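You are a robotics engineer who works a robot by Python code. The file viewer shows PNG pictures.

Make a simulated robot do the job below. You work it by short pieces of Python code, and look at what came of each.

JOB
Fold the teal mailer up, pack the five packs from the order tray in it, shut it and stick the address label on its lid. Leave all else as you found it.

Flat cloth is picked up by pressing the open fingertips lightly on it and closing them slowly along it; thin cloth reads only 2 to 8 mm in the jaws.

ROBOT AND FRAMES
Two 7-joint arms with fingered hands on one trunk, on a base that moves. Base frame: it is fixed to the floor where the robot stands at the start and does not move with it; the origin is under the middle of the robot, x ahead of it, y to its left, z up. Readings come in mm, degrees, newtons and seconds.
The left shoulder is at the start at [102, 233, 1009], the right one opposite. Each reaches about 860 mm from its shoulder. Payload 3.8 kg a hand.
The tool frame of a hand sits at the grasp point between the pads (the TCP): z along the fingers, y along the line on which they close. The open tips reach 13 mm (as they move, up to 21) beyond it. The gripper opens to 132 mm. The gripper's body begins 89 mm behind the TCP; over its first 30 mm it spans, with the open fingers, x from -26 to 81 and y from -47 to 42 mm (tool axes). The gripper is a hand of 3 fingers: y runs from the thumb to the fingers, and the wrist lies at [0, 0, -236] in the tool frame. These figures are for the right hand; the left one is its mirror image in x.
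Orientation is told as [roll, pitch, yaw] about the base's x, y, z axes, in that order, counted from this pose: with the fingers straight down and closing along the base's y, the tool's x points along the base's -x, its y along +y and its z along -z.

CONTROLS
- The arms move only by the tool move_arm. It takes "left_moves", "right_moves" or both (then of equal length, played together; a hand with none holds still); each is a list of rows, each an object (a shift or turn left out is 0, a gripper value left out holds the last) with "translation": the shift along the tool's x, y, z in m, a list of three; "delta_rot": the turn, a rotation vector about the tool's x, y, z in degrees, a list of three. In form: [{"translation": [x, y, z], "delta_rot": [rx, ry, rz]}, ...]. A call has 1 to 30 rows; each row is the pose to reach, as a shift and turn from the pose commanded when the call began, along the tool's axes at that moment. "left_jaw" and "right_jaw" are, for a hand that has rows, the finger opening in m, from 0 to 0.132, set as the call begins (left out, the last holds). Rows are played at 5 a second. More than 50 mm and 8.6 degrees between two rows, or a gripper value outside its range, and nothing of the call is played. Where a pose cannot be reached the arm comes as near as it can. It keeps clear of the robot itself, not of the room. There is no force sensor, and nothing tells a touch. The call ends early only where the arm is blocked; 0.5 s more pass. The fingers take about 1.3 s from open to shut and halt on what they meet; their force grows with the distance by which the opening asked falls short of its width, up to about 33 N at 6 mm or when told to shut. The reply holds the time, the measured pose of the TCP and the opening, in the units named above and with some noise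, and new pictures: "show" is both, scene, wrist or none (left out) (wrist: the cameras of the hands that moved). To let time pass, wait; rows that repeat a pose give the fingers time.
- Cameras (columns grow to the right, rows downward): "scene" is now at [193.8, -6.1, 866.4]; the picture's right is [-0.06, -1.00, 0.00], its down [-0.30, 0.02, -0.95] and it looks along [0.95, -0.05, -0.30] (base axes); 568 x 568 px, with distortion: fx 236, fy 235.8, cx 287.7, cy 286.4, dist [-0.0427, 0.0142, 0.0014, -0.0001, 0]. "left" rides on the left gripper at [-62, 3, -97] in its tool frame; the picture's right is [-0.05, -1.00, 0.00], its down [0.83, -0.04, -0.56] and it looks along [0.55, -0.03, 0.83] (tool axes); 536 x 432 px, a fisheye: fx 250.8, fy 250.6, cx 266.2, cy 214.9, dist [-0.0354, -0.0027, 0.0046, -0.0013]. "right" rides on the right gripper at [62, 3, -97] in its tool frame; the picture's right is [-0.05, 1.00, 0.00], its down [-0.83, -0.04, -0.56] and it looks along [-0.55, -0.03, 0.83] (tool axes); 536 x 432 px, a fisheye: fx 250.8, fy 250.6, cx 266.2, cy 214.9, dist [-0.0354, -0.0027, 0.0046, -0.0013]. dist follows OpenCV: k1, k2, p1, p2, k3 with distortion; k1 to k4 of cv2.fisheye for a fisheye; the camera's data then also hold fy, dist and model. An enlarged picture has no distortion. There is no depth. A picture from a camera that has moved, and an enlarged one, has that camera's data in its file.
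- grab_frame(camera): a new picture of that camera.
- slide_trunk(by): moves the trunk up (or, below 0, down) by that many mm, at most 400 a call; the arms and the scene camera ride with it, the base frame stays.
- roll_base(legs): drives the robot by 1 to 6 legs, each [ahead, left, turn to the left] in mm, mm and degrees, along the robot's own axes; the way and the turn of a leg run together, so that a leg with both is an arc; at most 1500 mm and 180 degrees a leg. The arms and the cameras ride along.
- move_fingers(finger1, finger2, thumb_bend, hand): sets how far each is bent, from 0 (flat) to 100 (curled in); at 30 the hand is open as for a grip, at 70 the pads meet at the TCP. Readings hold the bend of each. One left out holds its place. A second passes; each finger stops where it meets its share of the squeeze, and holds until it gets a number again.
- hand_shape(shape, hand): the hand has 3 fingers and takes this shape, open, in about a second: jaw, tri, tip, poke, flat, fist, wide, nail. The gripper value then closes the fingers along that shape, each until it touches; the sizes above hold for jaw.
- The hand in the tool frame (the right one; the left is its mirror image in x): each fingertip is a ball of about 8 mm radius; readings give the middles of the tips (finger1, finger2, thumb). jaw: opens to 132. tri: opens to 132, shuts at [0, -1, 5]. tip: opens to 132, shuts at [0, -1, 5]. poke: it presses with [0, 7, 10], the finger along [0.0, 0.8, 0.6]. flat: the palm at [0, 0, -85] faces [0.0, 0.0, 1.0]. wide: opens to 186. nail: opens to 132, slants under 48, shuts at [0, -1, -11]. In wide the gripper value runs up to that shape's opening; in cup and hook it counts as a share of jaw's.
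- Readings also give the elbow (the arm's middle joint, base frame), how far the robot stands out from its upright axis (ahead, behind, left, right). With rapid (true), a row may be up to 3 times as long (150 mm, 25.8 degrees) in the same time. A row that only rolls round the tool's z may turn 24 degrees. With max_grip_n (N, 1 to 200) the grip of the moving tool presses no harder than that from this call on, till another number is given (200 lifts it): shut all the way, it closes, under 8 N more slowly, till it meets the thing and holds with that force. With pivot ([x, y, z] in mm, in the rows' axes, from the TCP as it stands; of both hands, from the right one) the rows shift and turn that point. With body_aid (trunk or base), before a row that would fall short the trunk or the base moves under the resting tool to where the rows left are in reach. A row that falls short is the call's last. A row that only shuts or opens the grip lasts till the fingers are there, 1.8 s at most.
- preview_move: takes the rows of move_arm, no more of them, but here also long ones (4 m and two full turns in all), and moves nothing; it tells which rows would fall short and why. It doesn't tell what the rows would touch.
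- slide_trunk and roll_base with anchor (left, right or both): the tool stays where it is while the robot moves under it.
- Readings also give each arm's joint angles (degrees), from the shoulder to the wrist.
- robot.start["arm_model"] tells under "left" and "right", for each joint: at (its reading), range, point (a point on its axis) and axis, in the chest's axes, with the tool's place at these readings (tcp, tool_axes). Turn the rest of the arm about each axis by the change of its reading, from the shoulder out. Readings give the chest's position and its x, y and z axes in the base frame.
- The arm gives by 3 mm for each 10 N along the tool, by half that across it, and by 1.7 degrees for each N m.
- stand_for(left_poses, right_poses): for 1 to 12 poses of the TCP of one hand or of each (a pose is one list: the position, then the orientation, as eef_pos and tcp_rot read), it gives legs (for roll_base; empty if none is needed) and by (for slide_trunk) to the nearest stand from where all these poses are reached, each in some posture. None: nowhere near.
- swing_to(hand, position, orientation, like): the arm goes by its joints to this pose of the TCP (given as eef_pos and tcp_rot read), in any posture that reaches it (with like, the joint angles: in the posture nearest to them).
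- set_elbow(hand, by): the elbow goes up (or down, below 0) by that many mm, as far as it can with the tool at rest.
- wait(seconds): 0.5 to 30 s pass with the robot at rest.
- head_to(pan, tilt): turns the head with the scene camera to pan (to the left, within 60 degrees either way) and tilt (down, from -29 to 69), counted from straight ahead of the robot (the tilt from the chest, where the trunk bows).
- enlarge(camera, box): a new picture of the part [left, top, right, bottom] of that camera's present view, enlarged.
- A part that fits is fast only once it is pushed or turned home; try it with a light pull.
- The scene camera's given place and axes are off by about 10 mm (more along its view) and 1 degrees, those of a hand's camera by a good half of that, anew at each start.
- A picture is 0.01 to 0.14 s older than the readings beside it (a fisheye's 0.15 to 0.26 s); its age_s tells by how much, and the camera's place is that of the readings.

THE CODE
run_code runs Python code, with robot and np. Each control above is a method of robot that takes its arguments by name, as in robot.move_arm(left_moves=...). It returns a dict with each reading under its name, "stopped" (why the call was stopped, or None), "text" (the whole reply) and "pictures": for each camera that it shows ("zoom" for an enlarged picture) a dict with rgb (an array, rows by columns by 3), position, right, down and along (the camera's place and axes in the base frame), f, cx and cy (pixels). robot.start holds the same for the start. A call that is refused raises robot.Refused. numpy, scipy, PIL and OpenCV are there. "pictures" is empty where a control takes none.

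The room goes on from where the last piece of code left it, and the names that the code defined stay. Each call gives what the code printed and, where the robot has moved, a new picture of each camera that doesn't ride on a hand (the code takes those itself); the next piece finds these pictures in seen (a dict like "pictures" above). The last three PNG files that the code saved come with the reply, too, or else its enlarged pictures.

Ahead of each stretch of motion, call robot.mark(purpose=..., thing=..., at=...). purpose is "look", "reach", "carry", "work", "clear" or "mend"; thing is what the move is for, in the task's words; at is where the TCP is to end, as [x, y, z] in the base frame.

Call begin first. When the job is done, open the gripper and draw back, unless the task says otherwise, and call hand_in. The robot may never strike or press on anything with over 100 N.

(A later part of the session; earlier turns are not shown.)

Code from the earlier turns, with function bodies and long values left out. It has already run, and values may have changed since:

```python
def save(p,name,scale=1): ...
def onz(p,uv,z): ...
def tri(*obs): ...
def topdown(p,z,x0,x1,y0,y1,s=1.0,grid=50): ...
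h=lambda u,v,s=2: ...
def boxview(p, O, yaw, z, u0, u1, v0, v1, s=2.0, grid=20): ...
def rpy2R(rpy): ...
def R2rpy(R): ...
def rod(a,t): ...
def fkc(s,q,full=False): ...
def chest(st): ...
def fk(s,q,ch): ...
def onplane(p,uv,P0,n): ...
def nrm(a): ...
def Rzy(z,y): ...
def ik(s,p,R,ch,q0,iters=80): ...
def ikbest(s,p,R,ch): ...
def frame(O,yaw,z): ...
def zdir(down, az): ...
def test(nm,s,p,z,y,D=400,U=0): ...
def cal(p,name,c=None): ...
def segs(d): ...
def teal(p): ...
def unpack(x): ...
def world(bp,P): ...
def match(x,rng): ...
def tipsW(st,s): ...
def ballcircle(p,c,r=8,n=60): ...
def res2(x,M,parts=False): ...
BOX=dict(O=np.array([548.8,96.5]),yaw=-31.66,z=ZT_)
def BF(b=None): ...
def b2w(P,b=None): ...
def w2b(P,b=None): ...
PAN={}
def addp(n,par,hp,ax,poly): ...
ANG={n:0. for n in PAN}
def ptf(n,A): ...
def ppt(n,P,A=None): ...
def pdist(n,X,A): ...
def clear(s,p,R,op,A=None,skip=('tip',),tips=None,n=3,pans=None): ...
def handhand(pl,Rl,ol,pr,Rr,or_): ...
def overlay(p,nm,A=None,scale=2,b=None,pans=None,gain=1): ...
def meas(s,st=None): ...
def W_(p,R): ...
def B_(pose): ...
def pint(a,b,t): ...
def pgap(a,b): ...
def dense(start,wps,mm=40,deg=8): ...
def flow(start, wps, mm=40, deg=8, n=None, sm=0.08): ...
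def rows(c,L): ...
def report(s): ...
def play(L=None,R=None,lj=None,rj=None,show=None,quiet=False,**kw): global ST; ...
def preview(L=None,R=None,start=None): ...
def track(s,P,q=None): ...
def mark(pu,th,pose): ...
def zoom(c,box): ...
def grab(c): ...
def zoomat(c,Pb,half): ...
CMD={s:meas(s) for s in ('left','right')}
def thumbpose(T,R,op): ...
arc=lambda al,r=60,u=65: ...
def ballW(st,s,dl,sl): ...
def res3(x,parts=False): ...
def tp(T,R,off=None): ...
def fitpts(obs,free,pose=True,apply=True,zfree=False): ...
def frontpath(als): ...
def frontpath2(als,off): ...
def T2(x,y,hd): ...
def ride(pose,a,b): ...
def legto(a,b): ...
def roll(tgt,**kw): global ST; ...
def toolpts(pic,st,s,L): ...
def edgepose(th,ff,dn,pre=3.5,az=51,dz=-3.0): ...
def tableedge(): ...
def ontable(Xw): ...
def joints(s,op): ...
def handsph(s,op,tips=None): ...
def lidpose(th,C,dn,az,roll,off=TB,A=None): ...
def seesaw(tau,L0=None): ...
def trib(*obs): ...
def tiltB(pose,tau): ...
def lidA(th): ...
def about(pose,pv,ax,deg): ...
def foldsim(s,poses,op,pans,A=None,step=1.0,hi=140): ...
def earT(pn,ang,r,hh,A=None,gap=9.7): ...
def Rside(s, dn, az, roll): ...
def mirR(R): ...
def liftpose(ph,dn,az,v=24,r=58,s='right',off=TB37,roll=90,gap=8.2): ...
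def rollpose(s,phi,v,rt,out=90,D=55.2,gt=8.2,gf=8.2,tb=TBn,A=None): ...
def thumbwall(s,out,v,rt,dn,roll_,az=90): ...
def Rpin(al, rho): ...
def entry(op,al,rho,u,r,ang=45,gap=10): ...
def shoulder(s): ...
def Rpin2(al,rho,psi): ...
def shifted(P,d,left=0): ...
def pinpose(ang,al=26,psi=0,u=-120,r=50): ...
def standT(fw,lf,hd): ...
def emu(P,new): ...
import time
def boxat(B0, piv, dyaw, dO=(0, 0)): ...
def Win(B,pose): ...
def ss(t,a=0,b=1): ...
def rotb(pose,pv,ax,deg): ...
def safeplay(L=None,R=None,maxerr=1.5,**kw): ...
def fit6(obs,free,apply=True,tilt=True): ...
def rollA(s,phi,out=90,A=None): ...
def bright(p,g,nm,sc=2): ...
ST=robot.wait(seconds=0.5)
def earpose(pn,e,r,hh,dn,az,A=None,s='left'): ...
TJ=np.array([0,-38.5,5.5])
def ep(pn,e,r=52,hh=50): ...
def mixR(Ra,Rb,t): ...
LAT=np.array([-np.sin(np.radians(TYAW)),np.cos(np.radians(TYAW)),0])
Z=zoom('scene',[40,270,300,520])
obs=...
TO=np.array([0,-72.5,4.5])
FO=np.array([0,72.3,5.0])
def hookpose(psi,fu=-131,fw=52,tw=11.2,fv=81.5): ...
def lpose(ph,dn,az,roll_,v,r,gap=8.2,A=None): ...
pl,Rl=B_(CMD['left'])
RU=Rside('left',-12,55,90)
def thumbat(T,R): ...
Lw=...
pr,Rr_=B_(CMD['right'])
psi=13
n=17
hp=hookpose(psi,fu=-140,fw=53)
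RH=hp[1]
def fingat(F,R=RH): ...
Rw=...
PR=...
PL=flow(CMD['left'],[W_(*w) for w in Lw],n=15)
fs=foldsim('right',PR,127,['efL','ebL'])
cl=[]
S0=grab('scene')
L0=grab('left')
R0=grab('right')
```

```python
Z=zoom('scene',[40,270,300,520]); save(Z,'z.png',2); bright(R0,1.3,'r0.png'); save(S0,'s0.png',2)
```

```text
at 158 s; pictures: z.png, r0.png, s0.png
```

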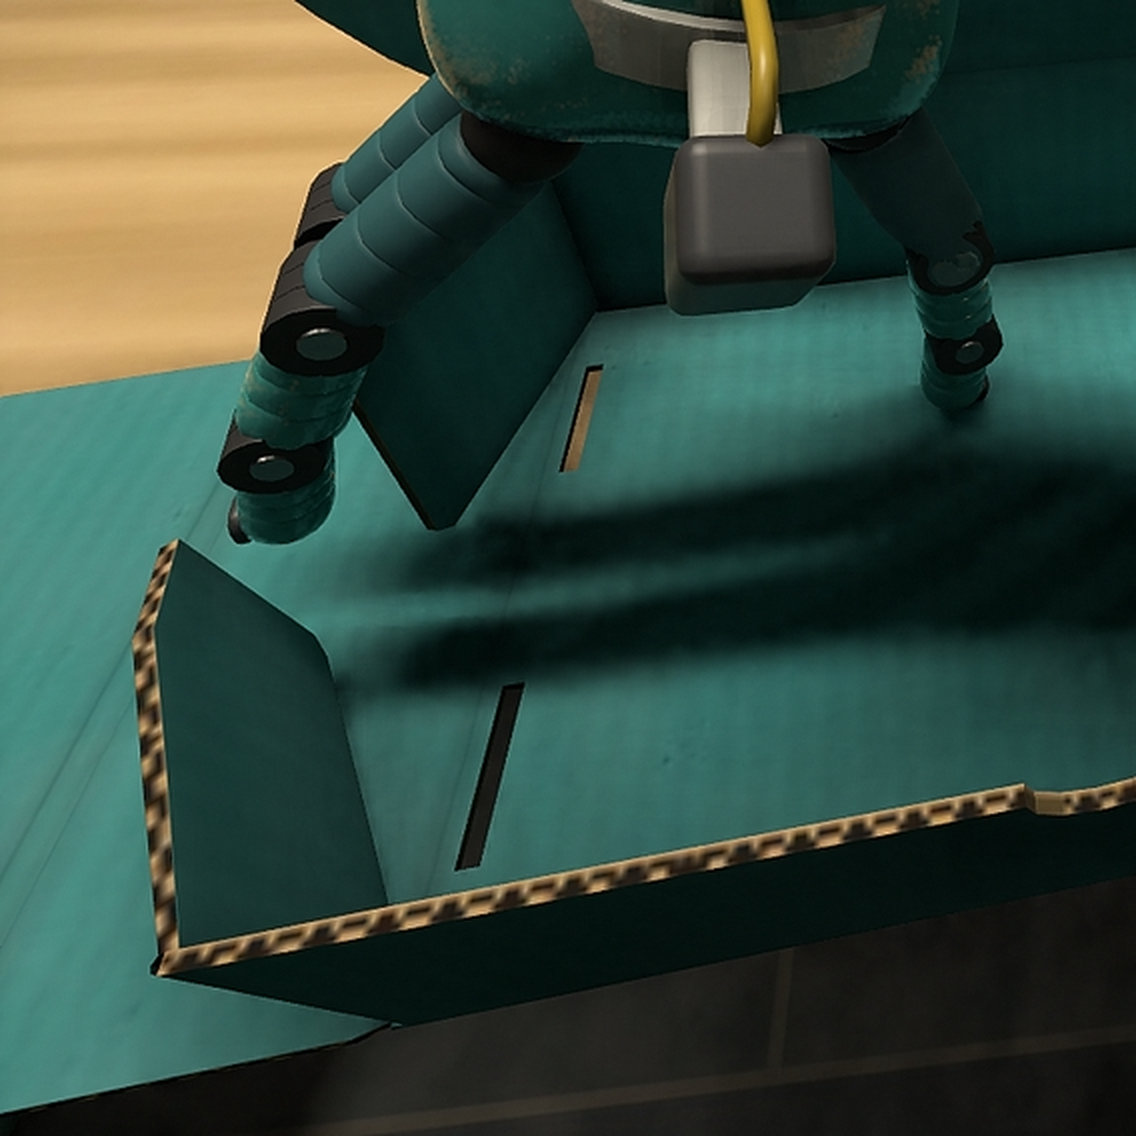

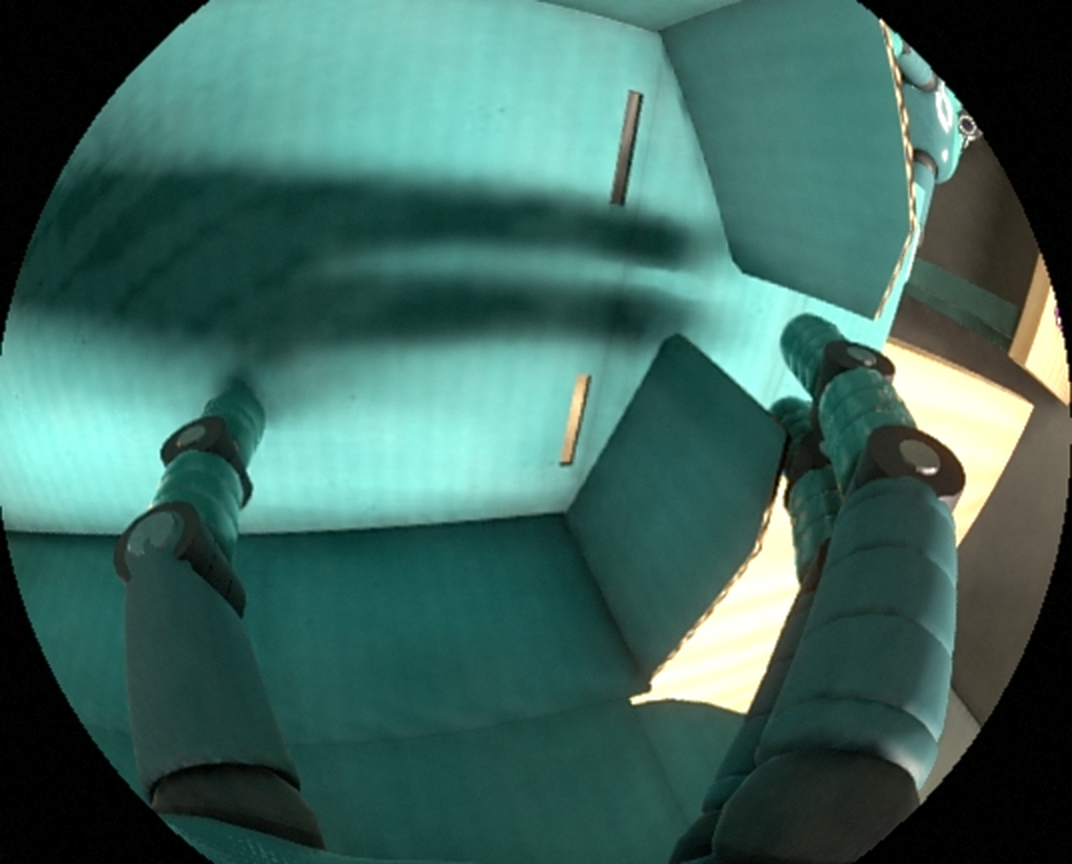

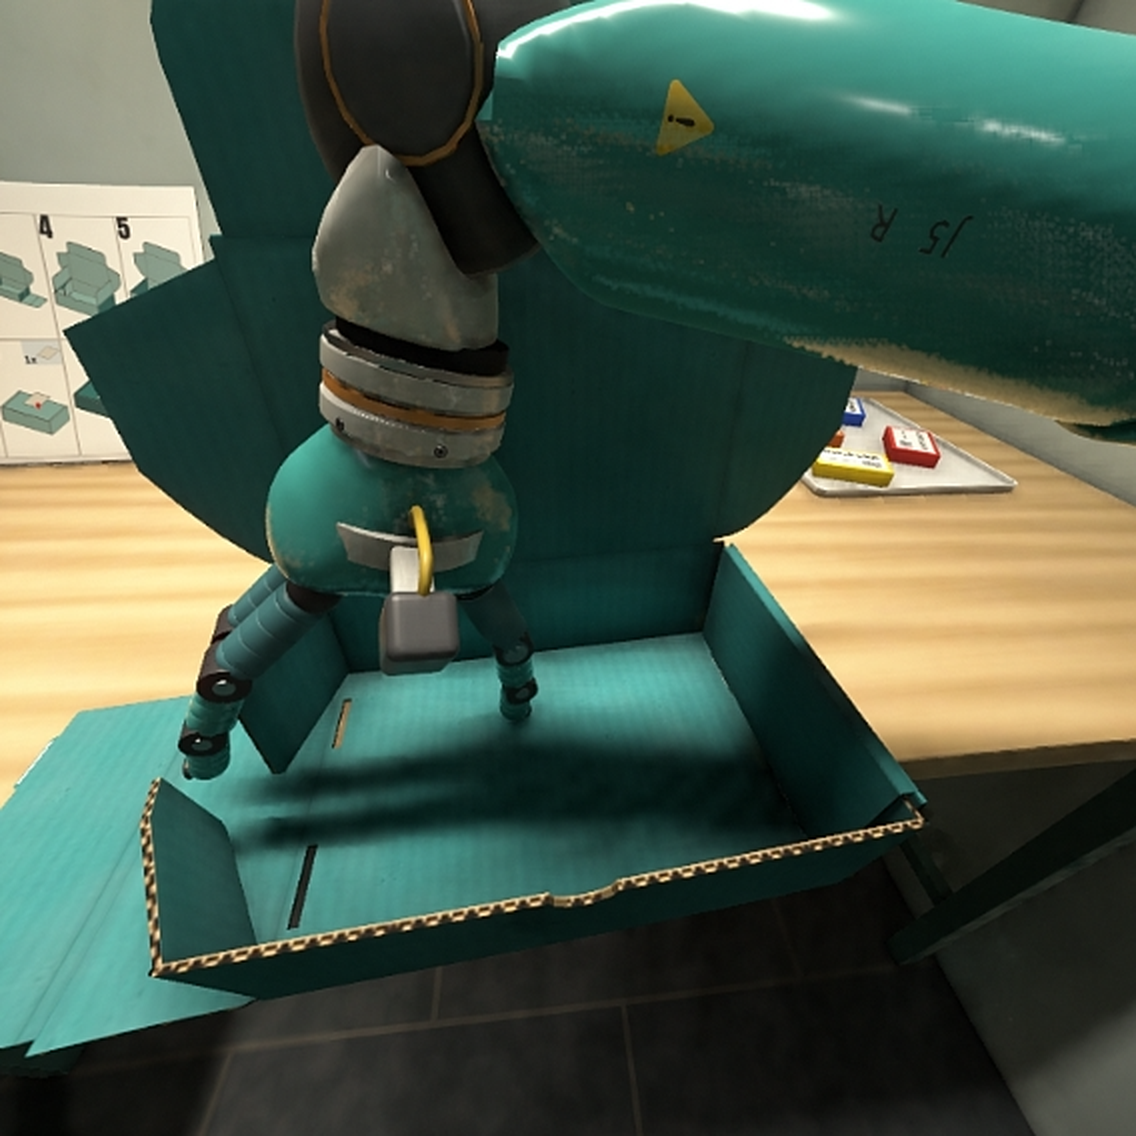

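```python
ANG.update(efL=60,ebL=80)
obsS=[(Z,'scene','base',(-120,38.2,3),h(490,776)),(Z,'scene','base',(-120,124.8,3),h(581,418)),(Z,'scene','front',(-123.5,-75.5,1.5),h(168,965)),(Z,'scene','front',(-123.5,0,0),h(392,1027)),
(Z,'scene','efL',(-201,-57.5,1.5),h(171,543)),(Z,'scene','ebL',(-201,170.5,1.5),h(429,527)),(Z,'scene','base',(-122,161.5,3),h(598,310)),
(S0,'scene','lid',(-115.5,399,3),h(208,235)),(S0,'scene','flL',(-181,368.5,3),h(63,331)),(S0,'scene','front',(123.5,-75.5,1.5),h(920,821)),(S0,'scene','front',(123.5,0,0),h(838,884)),(S0,'scene','outL',(-202,-1.5,3),h(25,1056)),(S0,'scene','inL',(-282.3,157.5,3),h(78,713)),(S0,'scene','base',(118,161.5,3),h(703,632))]
obsR=[(R0,'right','base',(-120,38.2,3),h(627,148)),(R0,'right','base',(-120,124.8,3),h(575,420)),(R0,'right','base',(-122,161.5,3),h(567,513)),(R0,'right','base',(-122,1.5,3),h(660,32)),(R0,'right','efL',(-201,-57.5,1.5),h(878,319)),(R0,'right','efL',(-201,-7.5,3),h(744,272)),(R0,'right','ebL',(-201,170.5,3),h(680,335)),(R0,'right','back',(-123.5,239.5,3),h(652,692))]
x=fit6(obsS+obsR,['front','back','efL','ebL'],tilt=False)
print('right cam only'); x=fit6(obsR,['efL','ebL'],tilt=True,apply=False)
print('scene only'); x=fit6(obsS,['efL','ebL'],tilt=True,apply=False)
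report('left'); report('right')
for pn,P_ in (('efL',(-201,-57.5,1.5)),('efL',(-201,-7.5,1.5)),('ebL',(-201,220.5,1.5)),('ebL',(-201,170.5,1.5))): print(pn,ppt(pn,np.array(P_),ANG).round(1))
print(B_(CMD['right'])[0].round(1))
```

```text
d [ 9.8 -1.1  0. ] rot u,v,w [0.   0.   1.44] {'front': np.float64(84.8), 'back': np.float64(85.5), 'efL': np.float64(60.7), 'ebL': np.float64(75.1)} res mm [1.6 0.8 3.3 4.  1.3 0.8 1.3 0.9 0.6 3.1 1.5 0.4 1.4 2.  0.5 0.4 2.6 2.9
 1.4 1.3 0.6 2.2]
right cam only
d [ 0.6 -1.1  0.4] rot u,v,w [ 0.23  1.01 -0.08] {'efL': np.float64(61.1), 'ebL': np.float64(75.6)} res mm [1.  1.1 1.4 1.6 0.2 0.8 0.6 0.1]
scene only
d [-0.2  0.3 -0.7] rot u,v,w [0.21 0.07 0.03] {'efL': np.float64(61.1), 'ebL': np.float64(75.2)} res mm [1.4 0.7 2.5 4.4 0.3 1.  1.3 1.3 0.1 2.3 0.6 0.7 1.6 2.5]
  left tcp [-251.8    1.8  -16.1] off [1.4 1.  0. ] rot off [ 0.1  0.1 -0.3] grip 59.7 q [-26, 33, -10, 89, -19, 68, -54] tips [[-225.0, -25.6, -26.6], [-228.4, -27.9, -3.1], [-269.1, 37.1, -15.0]]
  right tcp [-83.5  99.9  41.9] off [-3.  -0.6 11.5] rot off [-0.   0.5  0.3] grip 127.8 q [68, 18, -62, 97, -111, 85, 152] tips [[-149.7, 73.3, 58.2], [-154.5, 97.2, 58.1], [-16.9, 113.8, 15.9]]
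efL [-161.4   62.2   64.8]
efL [-161.4   66.7   15. ]
ebL [-143.4   92.9   64.7]
ebL [-143.4   88.9   14.9]
[-80.5 100.5  30.4]
at 158 s; pictures: none, as the robot has not moved
```

```python
mark('mend','front-left ear of the mailer',CMD['right'])
ST=robot.move_fingers(hand='right',finger1=14,finger2=37)
report('right'); print(ST['right_fingertips'],ST['right_bend'])
time.sleep(0.2)
R0=grab('right'); Z=zoom('scene',[40,270,300,520]); save(Z,'z.png',2); overlay(R0,'right',ANG,gain=1.3).save('or.png')
```

```text
right tcp [-83.2 100.   41.7] off [-2.7 -0.5 11.3] rot off [0.  0.3 0.5] grip 149.0 q [68, 18, -62, 97, -111, 85, 152] tips [[-163.9, 70.3, 71.0], [-146.6, 99.0, 54.5], [-16.6, 114.2, 15.9]]
[[12.1, 89.9, -3.0], [-12.3, 63.2, 6.1], [0.1, -72.7, 4.6]] [14.0, 37.0, 31.0]
at 159 s; pictures: scene, z.png, or.png
```

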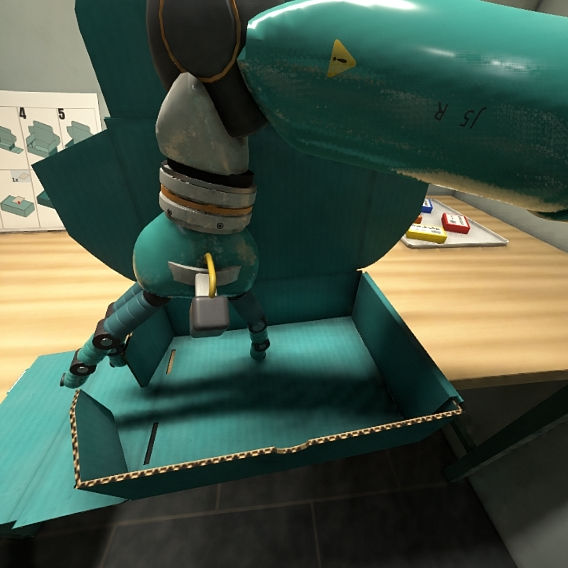

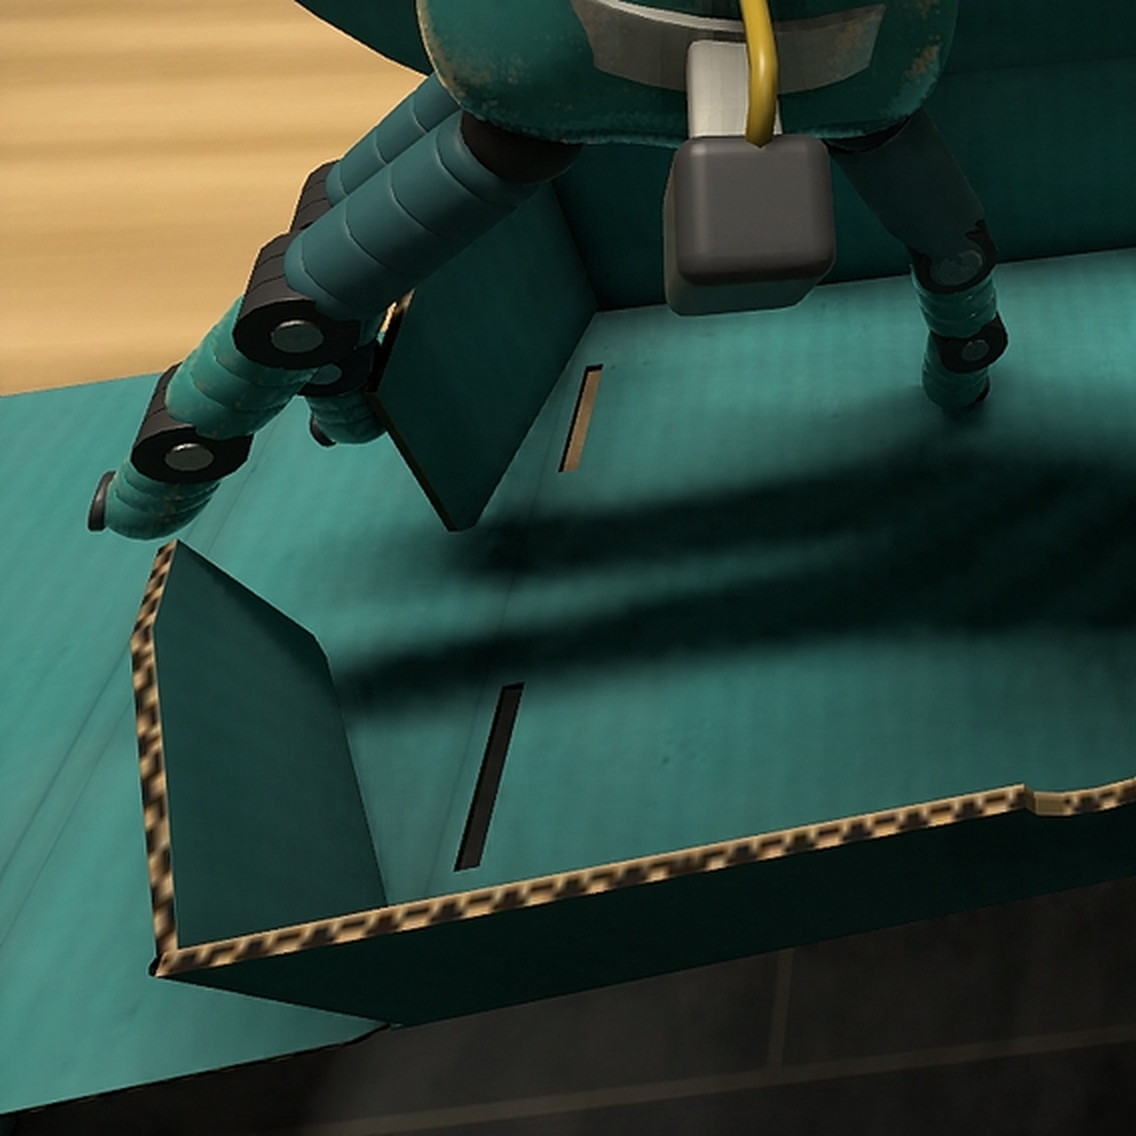

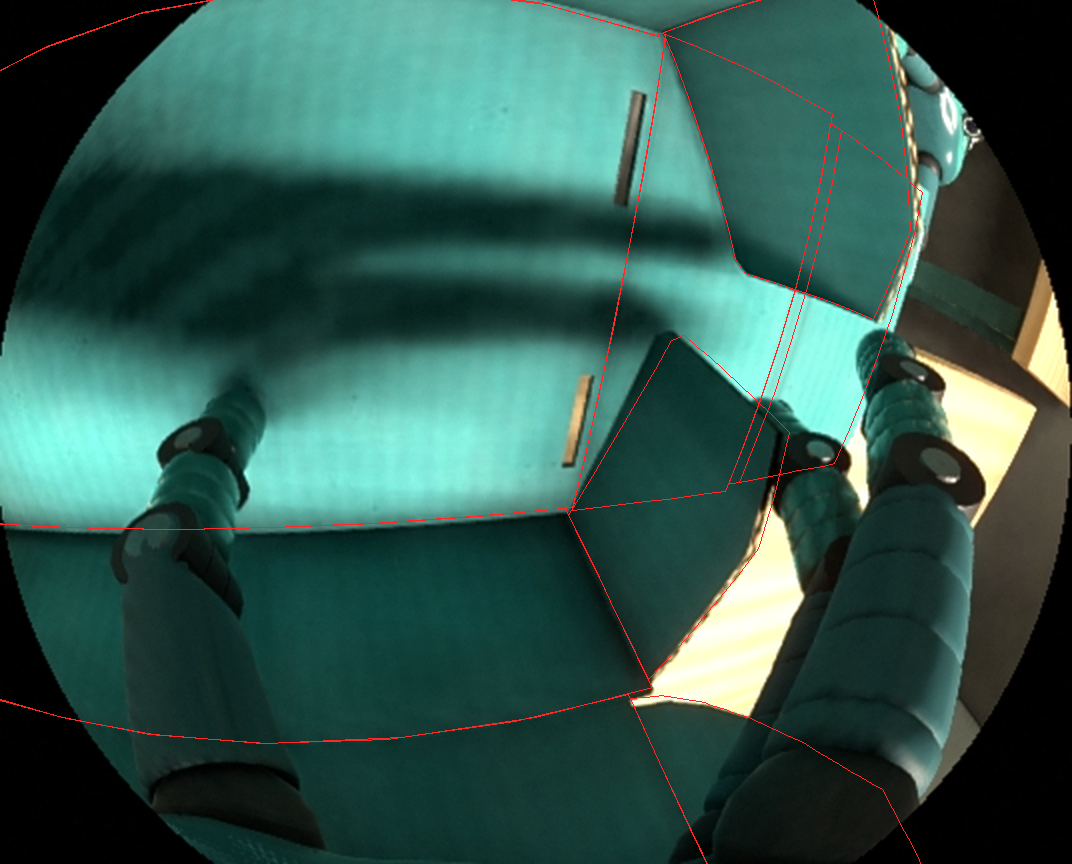

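```python
ST=robot.move_fingers(hand='right',finger1=2); report('right')
pr,Rr_=B_(CMD['right']); Tp=pr+Rr_@TO
a1=rotb((pr,Rr_),Tp,[0,0,1],4.2)
a2=rotb(a1,Tp,a1[1][:,0],7)
f1=np.array(ST['right_fingertips'][0]); f2=np.array(ST['right_fingertips'][1]); off=np.array([-2.7,-0.5,8])
for a in ((pr,Rr_),a1,a2): print((a[0]+a[1]@f1+off).round(1),(a[0]+a[1]@f2+off).round(1))
```

```text
right tcp [-83.1 100.   41.8] off [-2.5 -0.5 11.4] rot off [-0.   0.2  0.6] grip 160.5 q [68, 18, -62, 97, -111, 85, 152] tips [[-171.8, 68.9, 81.2], [-146.5, 98.9, 54.4], [-16.4, 114.3, 16.1]]
[-172.5   69.8   77.5] [-146.7   99.6   50.8]
[-168.9   58.5   77.5] [-145.3   90.1   50.8]
[-175.3   56.7   57.3] [-148.8   89.1   34.6]
at 160 s; pictures: scene
```

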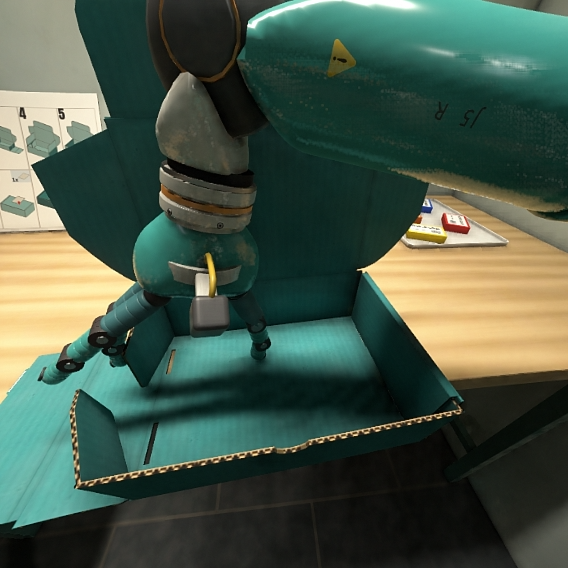

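```python
a2=rotb(a1,Tp,a1[1][:,0],5.2)
P=[W_(*pint((pr,Rr_),a1,0.6)),W_(*a1),W_(*pint(a1,a2,0.6)),W_(*a2)]
mark('mend','front-left ear of the mailer',P[-1])
safeplay(R=P)
ST=robot.move_fingers(hand='right',finger1=38,finger2=44)
report('right'); print(ST['right_fingertips'],ST['right_bend'])
time.sleep(0.3)
A=dict(ANG); A.update(efL=85,ebL=85)
R0=grab('right'); Z=zoom('scene',[40,270,300,520]); save(Z,'z.png',2); overlay(R0,'right',A,gain=1.3).save('or.png')
```

```text
right tcp [-84.2  95.9  35.4] off [-2.9  0.8 11.3] rot off [-0.   0.5  0.4] grip 160.3 q [70, 16, -65, 95, -112, 88, 151] tips [[-174.0, 58.4, 68.1], [-148.0, 89.7, 43.1], [-17.3, 114.5, 16.6]]
  right tcp [-84.1  95.9  35.2] off [-2.8  0.8 11.1] rot off [-0.2  0.6  0.3] grip 133.9 q [70, 16, -65, 95, -112, 88, 151] tips [[-152.7, 63.3, 47.5], [-136.3, 94.0, 41.6], [-17.2, 114.3, 16.3]]
[[12.3, 75.9, 3.8], [-12.6, 50.9, 4.5], [0.8, -71.8, 3.8]] [28.0, 44.0, 32.0]
at 163 s; pictures: scene, z.png, or.png
```

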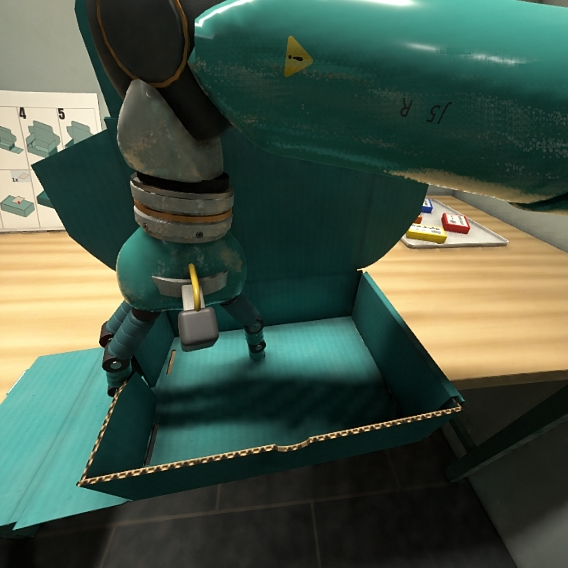

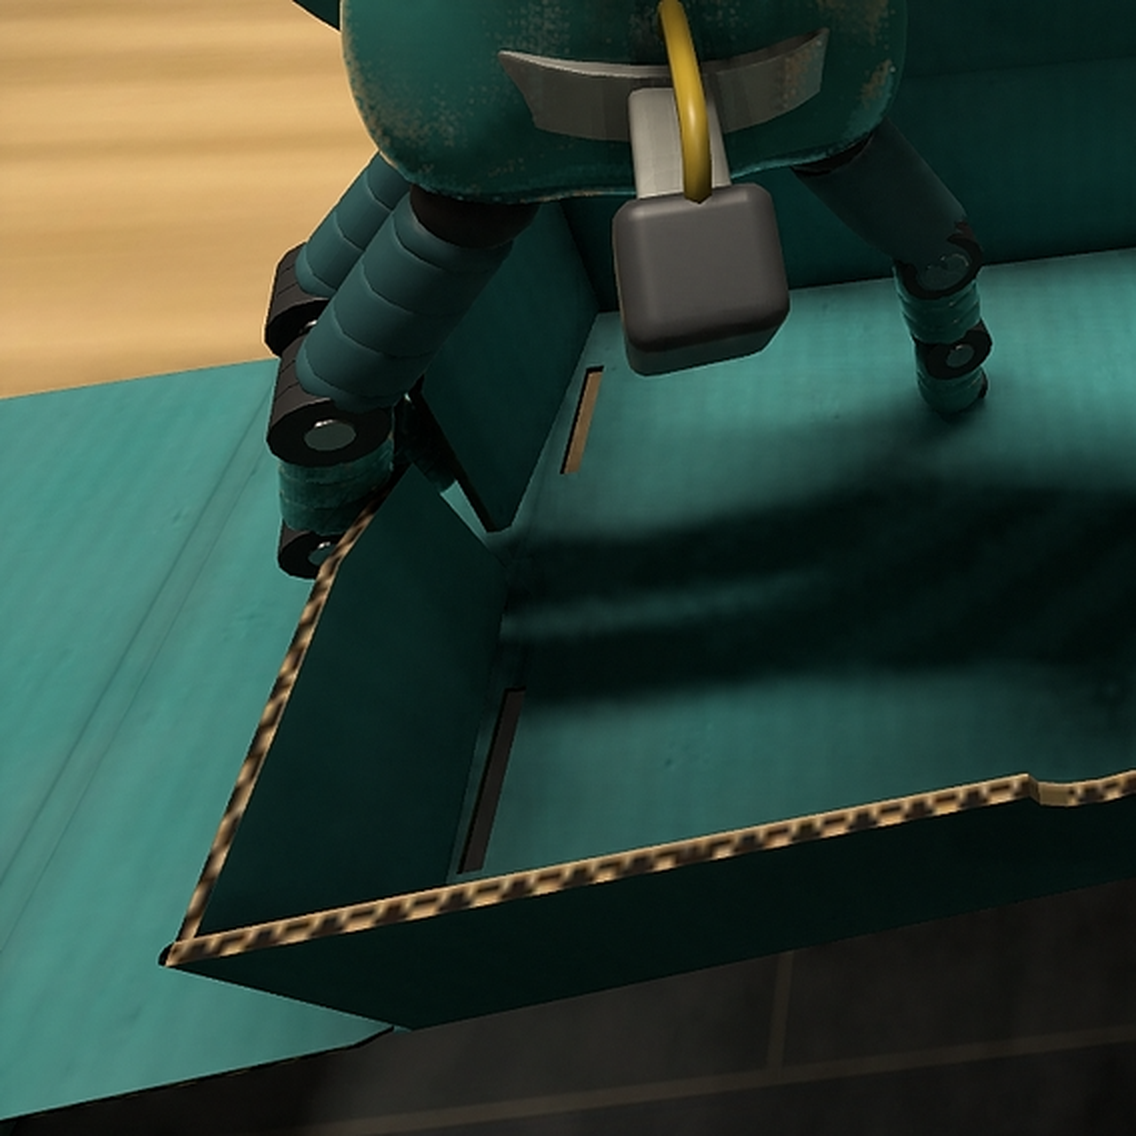

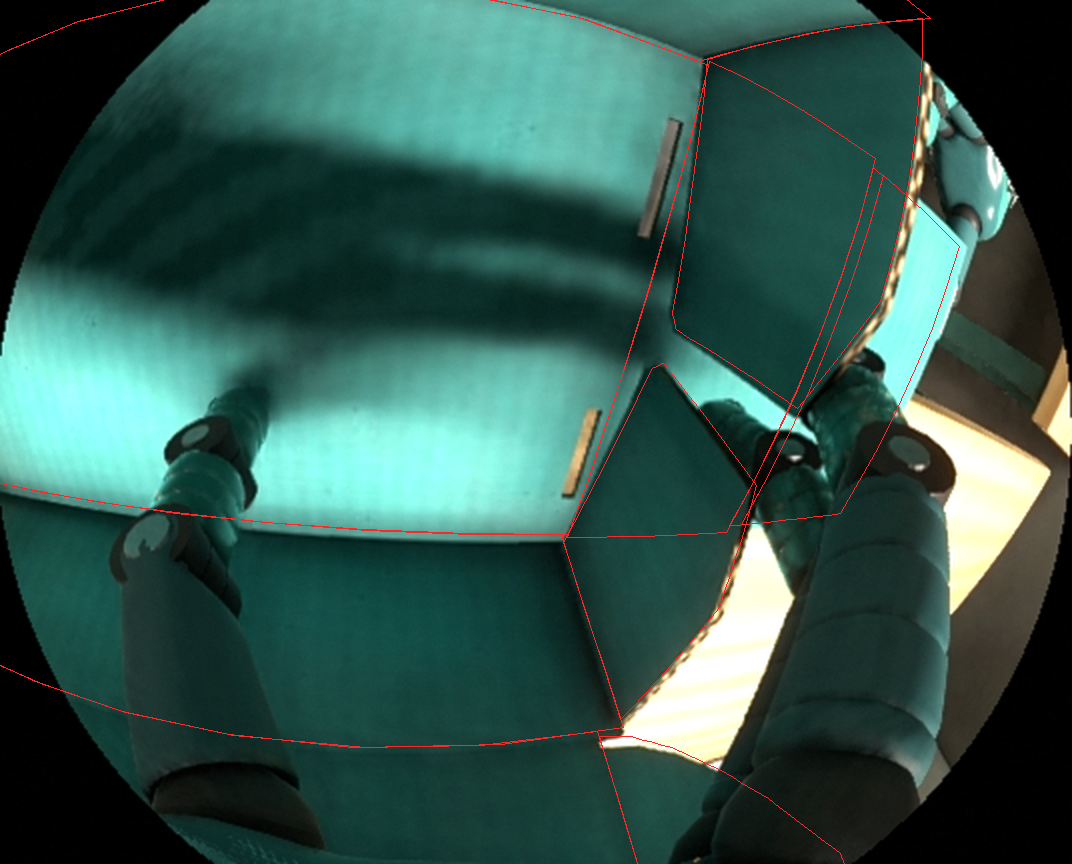

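```python
ANG.update(efL=85,ebL=85)
pr,Rr_=B_(CMD['right']); Tp=pr+Rr_@TO
sched=[(-1,-12,55,90),(8,-11,58,90),(18,-8,63,91),(29,-4,68,93),(40,0,74,96),(50,4,80,100),(59,7,85,104),(66,9,88,108),(60,10,88,112),(52,11,88,116)]
PL=[W_(*lpose(ph,dn,az,ro,33,136)) for ph,dn,az,ro in sched]
tl=[0,0,0,0,1.5,4,7,9,9,9]
PR=[W_(*rotb((pr,Rr_),Tp,Rr_[:,0],-t)) for t in tl]
for (ph,*_),X,Y in zip(sched,PL,PR):
    A=dict(ANG); A['outL']=max(ph,0); A2=dict(A); A2.update(outL=max(ph*0.9,0),topL=ph*0.1,inL=ph*0.1)
    print(ph,B_(X)[0].round(0),clear('left',*B_(X),60,A,skip=('thtip',),n=2),clear('right',B_(Y)[0]+[-2.8,0.8,8],B_(Y)[1],105,A2,skip=(),n=1,pans=['outL','topL','inL','lid','tuck']))
print(track('left',PL),track('right',PR)); print([np.round(pgap(a,b),1).tolist() for a,b in zip([CMD['left']]+PL,PL)])
```

```text
-1 [-245.   -2.  -12.] [(4.0, 'inL', 'thd'), (26.2, 'outL', 'f2tip')] [(7.1, 'table', 'thtip')]
8 [-247.   -3.   10.] [(2.8, 'inL', 'thd'), (27.8, 'outL', 'f1tip')] [(7.1, 'table', 'thtip')]
18 [-246.   -4.   33.] [(4.0, 'inL', 'thd'), (31.8, 'outL', 'f1tip')] [(7.1, 'table', 'thtip')]
29 [-241.   -5.   57.] [(5.1, 'inL', 'thd'), (36.3, 'topL', 'f1tip')] [(7.1, 'table', 'thtip')]
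40 [-232.   -5.   77.] [(6.0, 'inL', 'thd'), (40.8, 'topL', 'f1tip')] [(7.4, 'table', 'thtip')]
50 [-221.   -5.   93.] [(6.6, 'inL', 'thd'), (43.9, 'topL', 'f1tip')] [(7.9, 'table', 'thtip')]
59 [-208.   -5.  105.] [(7.1, 'inL', 'thd'), (44.7, 'topL', 'f1tip')] [(8.5, 'table', 'thtip')]
66 [-197.   -4.  111.] [(7.4, 'inL', 'thd'), (43.1, 'topL', 'f1tip')] [(8.3, 'outL', 'f2tip')]
60 [-210.   -3.  101.] [(6.4, 'inL', 'thd'), (44.3, 'topL', 'f1tip')] [(8.9, 'table', 'thtip')]
52 [-225.   -2.   87.] [(5.0, 'inL', 'thd'), (48.2, 'topL', 'f1tip')] [(8.9, 'table', 'thtip')]
(array([-26.,  68.,  -7., 119., -32.,  53., -49.]), np.float64(0.0), np.float64(19.6)) (array([  68.,   22.,  -65.,   97., -106.,   79.,  147.]), np.float64(0.0), np.float64(20.5))
[[10.0, 1.4], [21.6, 3.2], [23.1, 5.8], [24.3, 6.5], [22.8, 7.7], [19.2, 8.3], [16.9, 7.3], [13.2, 5.7], [16.2, 4.1], [21.1, 4.1]]
at 163 s; pictures: none, as the robot has not moved
```

```python
mark('work','left side wall of the mailer',PL[-1])
safeplay(L=PL,R=PR)
time.sleep(0.2)
ANG.update(outL=50)
S0=grab('scene'); R0=grab('right'); L0=grab('left'); overlay(S0,'scene',ANG).save('o.png'); overlay(R0,'right',ANG,gain=1.3).save('or.png'); overlay(L0,'left',ANG,gain=1.3).save('ol.png')
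print(ST['right_fingertips'],ST['right_bend'])
```

```text
left tcp [-223.9   -1.3   88.5] off [1.4 0.6 1.3] rot off [ 0.  -0.  -0.1] grip 59.3 q [-26, 65, -4, 119, -35, 54, -46] tips [[-223.2, -30.0, 61.0], [-217.9, -40.3, 81.8], [-217.9, 34.3, 103.5]]
  right tcp [-80.7  96.1  45.2] off [-3.1  0.  10.3] rot off [0.2 0.4 0.5] grip 111.7 q [66, 20, -61, 98, -108, 83, 146] tips [[-128.1, 69.7, 55.6], [-131.4, 94.4, 59.2], [-16.2, 114.7, 15.1]]
[[12.0, 53.2, 9.1], [-12.6, 50.9, 4.5], [0.4, -73.4, 4.2]] [42.0, 44.0, 34.0]
at 167 s; pictures: scene, o.png, or.png, ol.png
```

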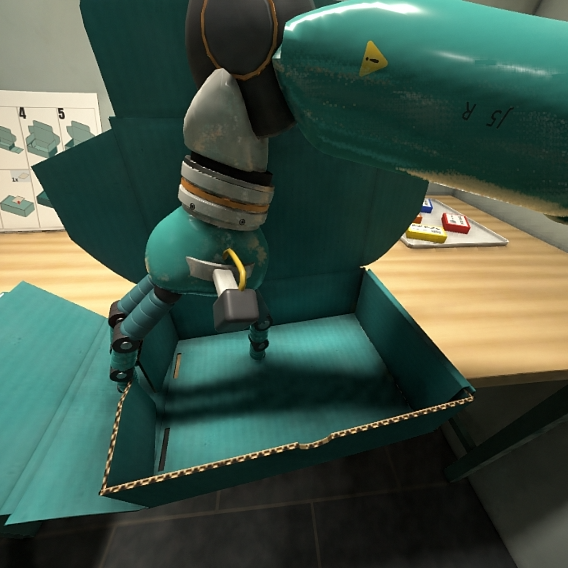

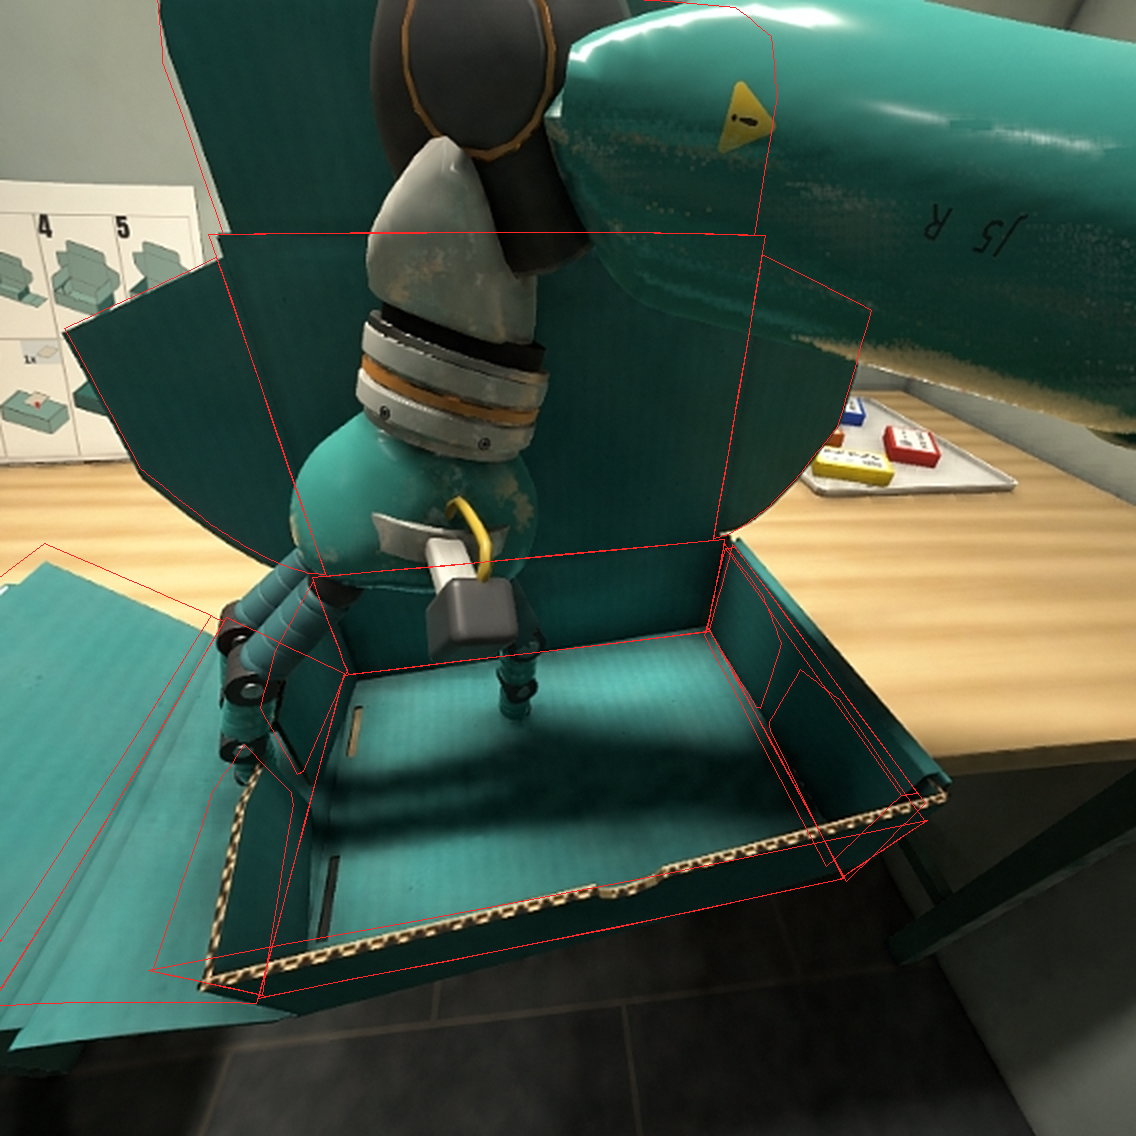

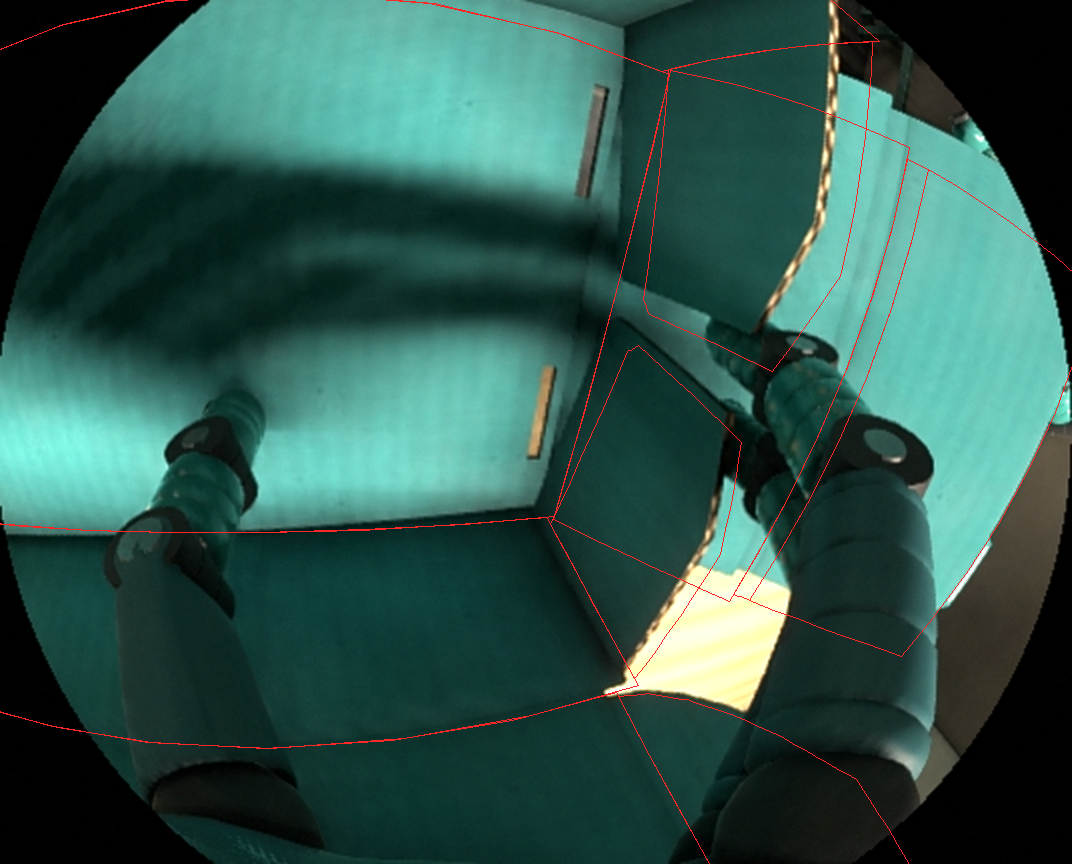

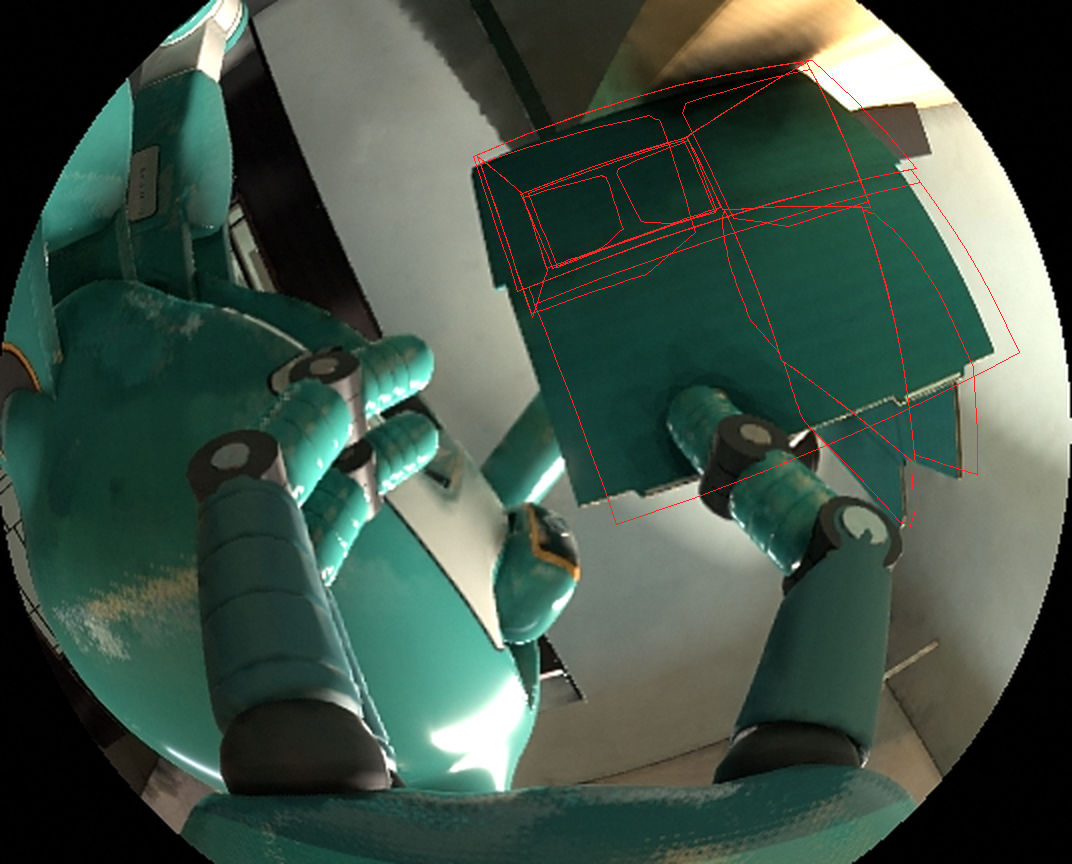

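```python
save(S0,'s0.png',2); bright(R0,1.3,'r0.png'); bright(L0,1.5,'l0.png')
```

```text
at 167 s; pictures: s0.png, r0.png, l0.png
```

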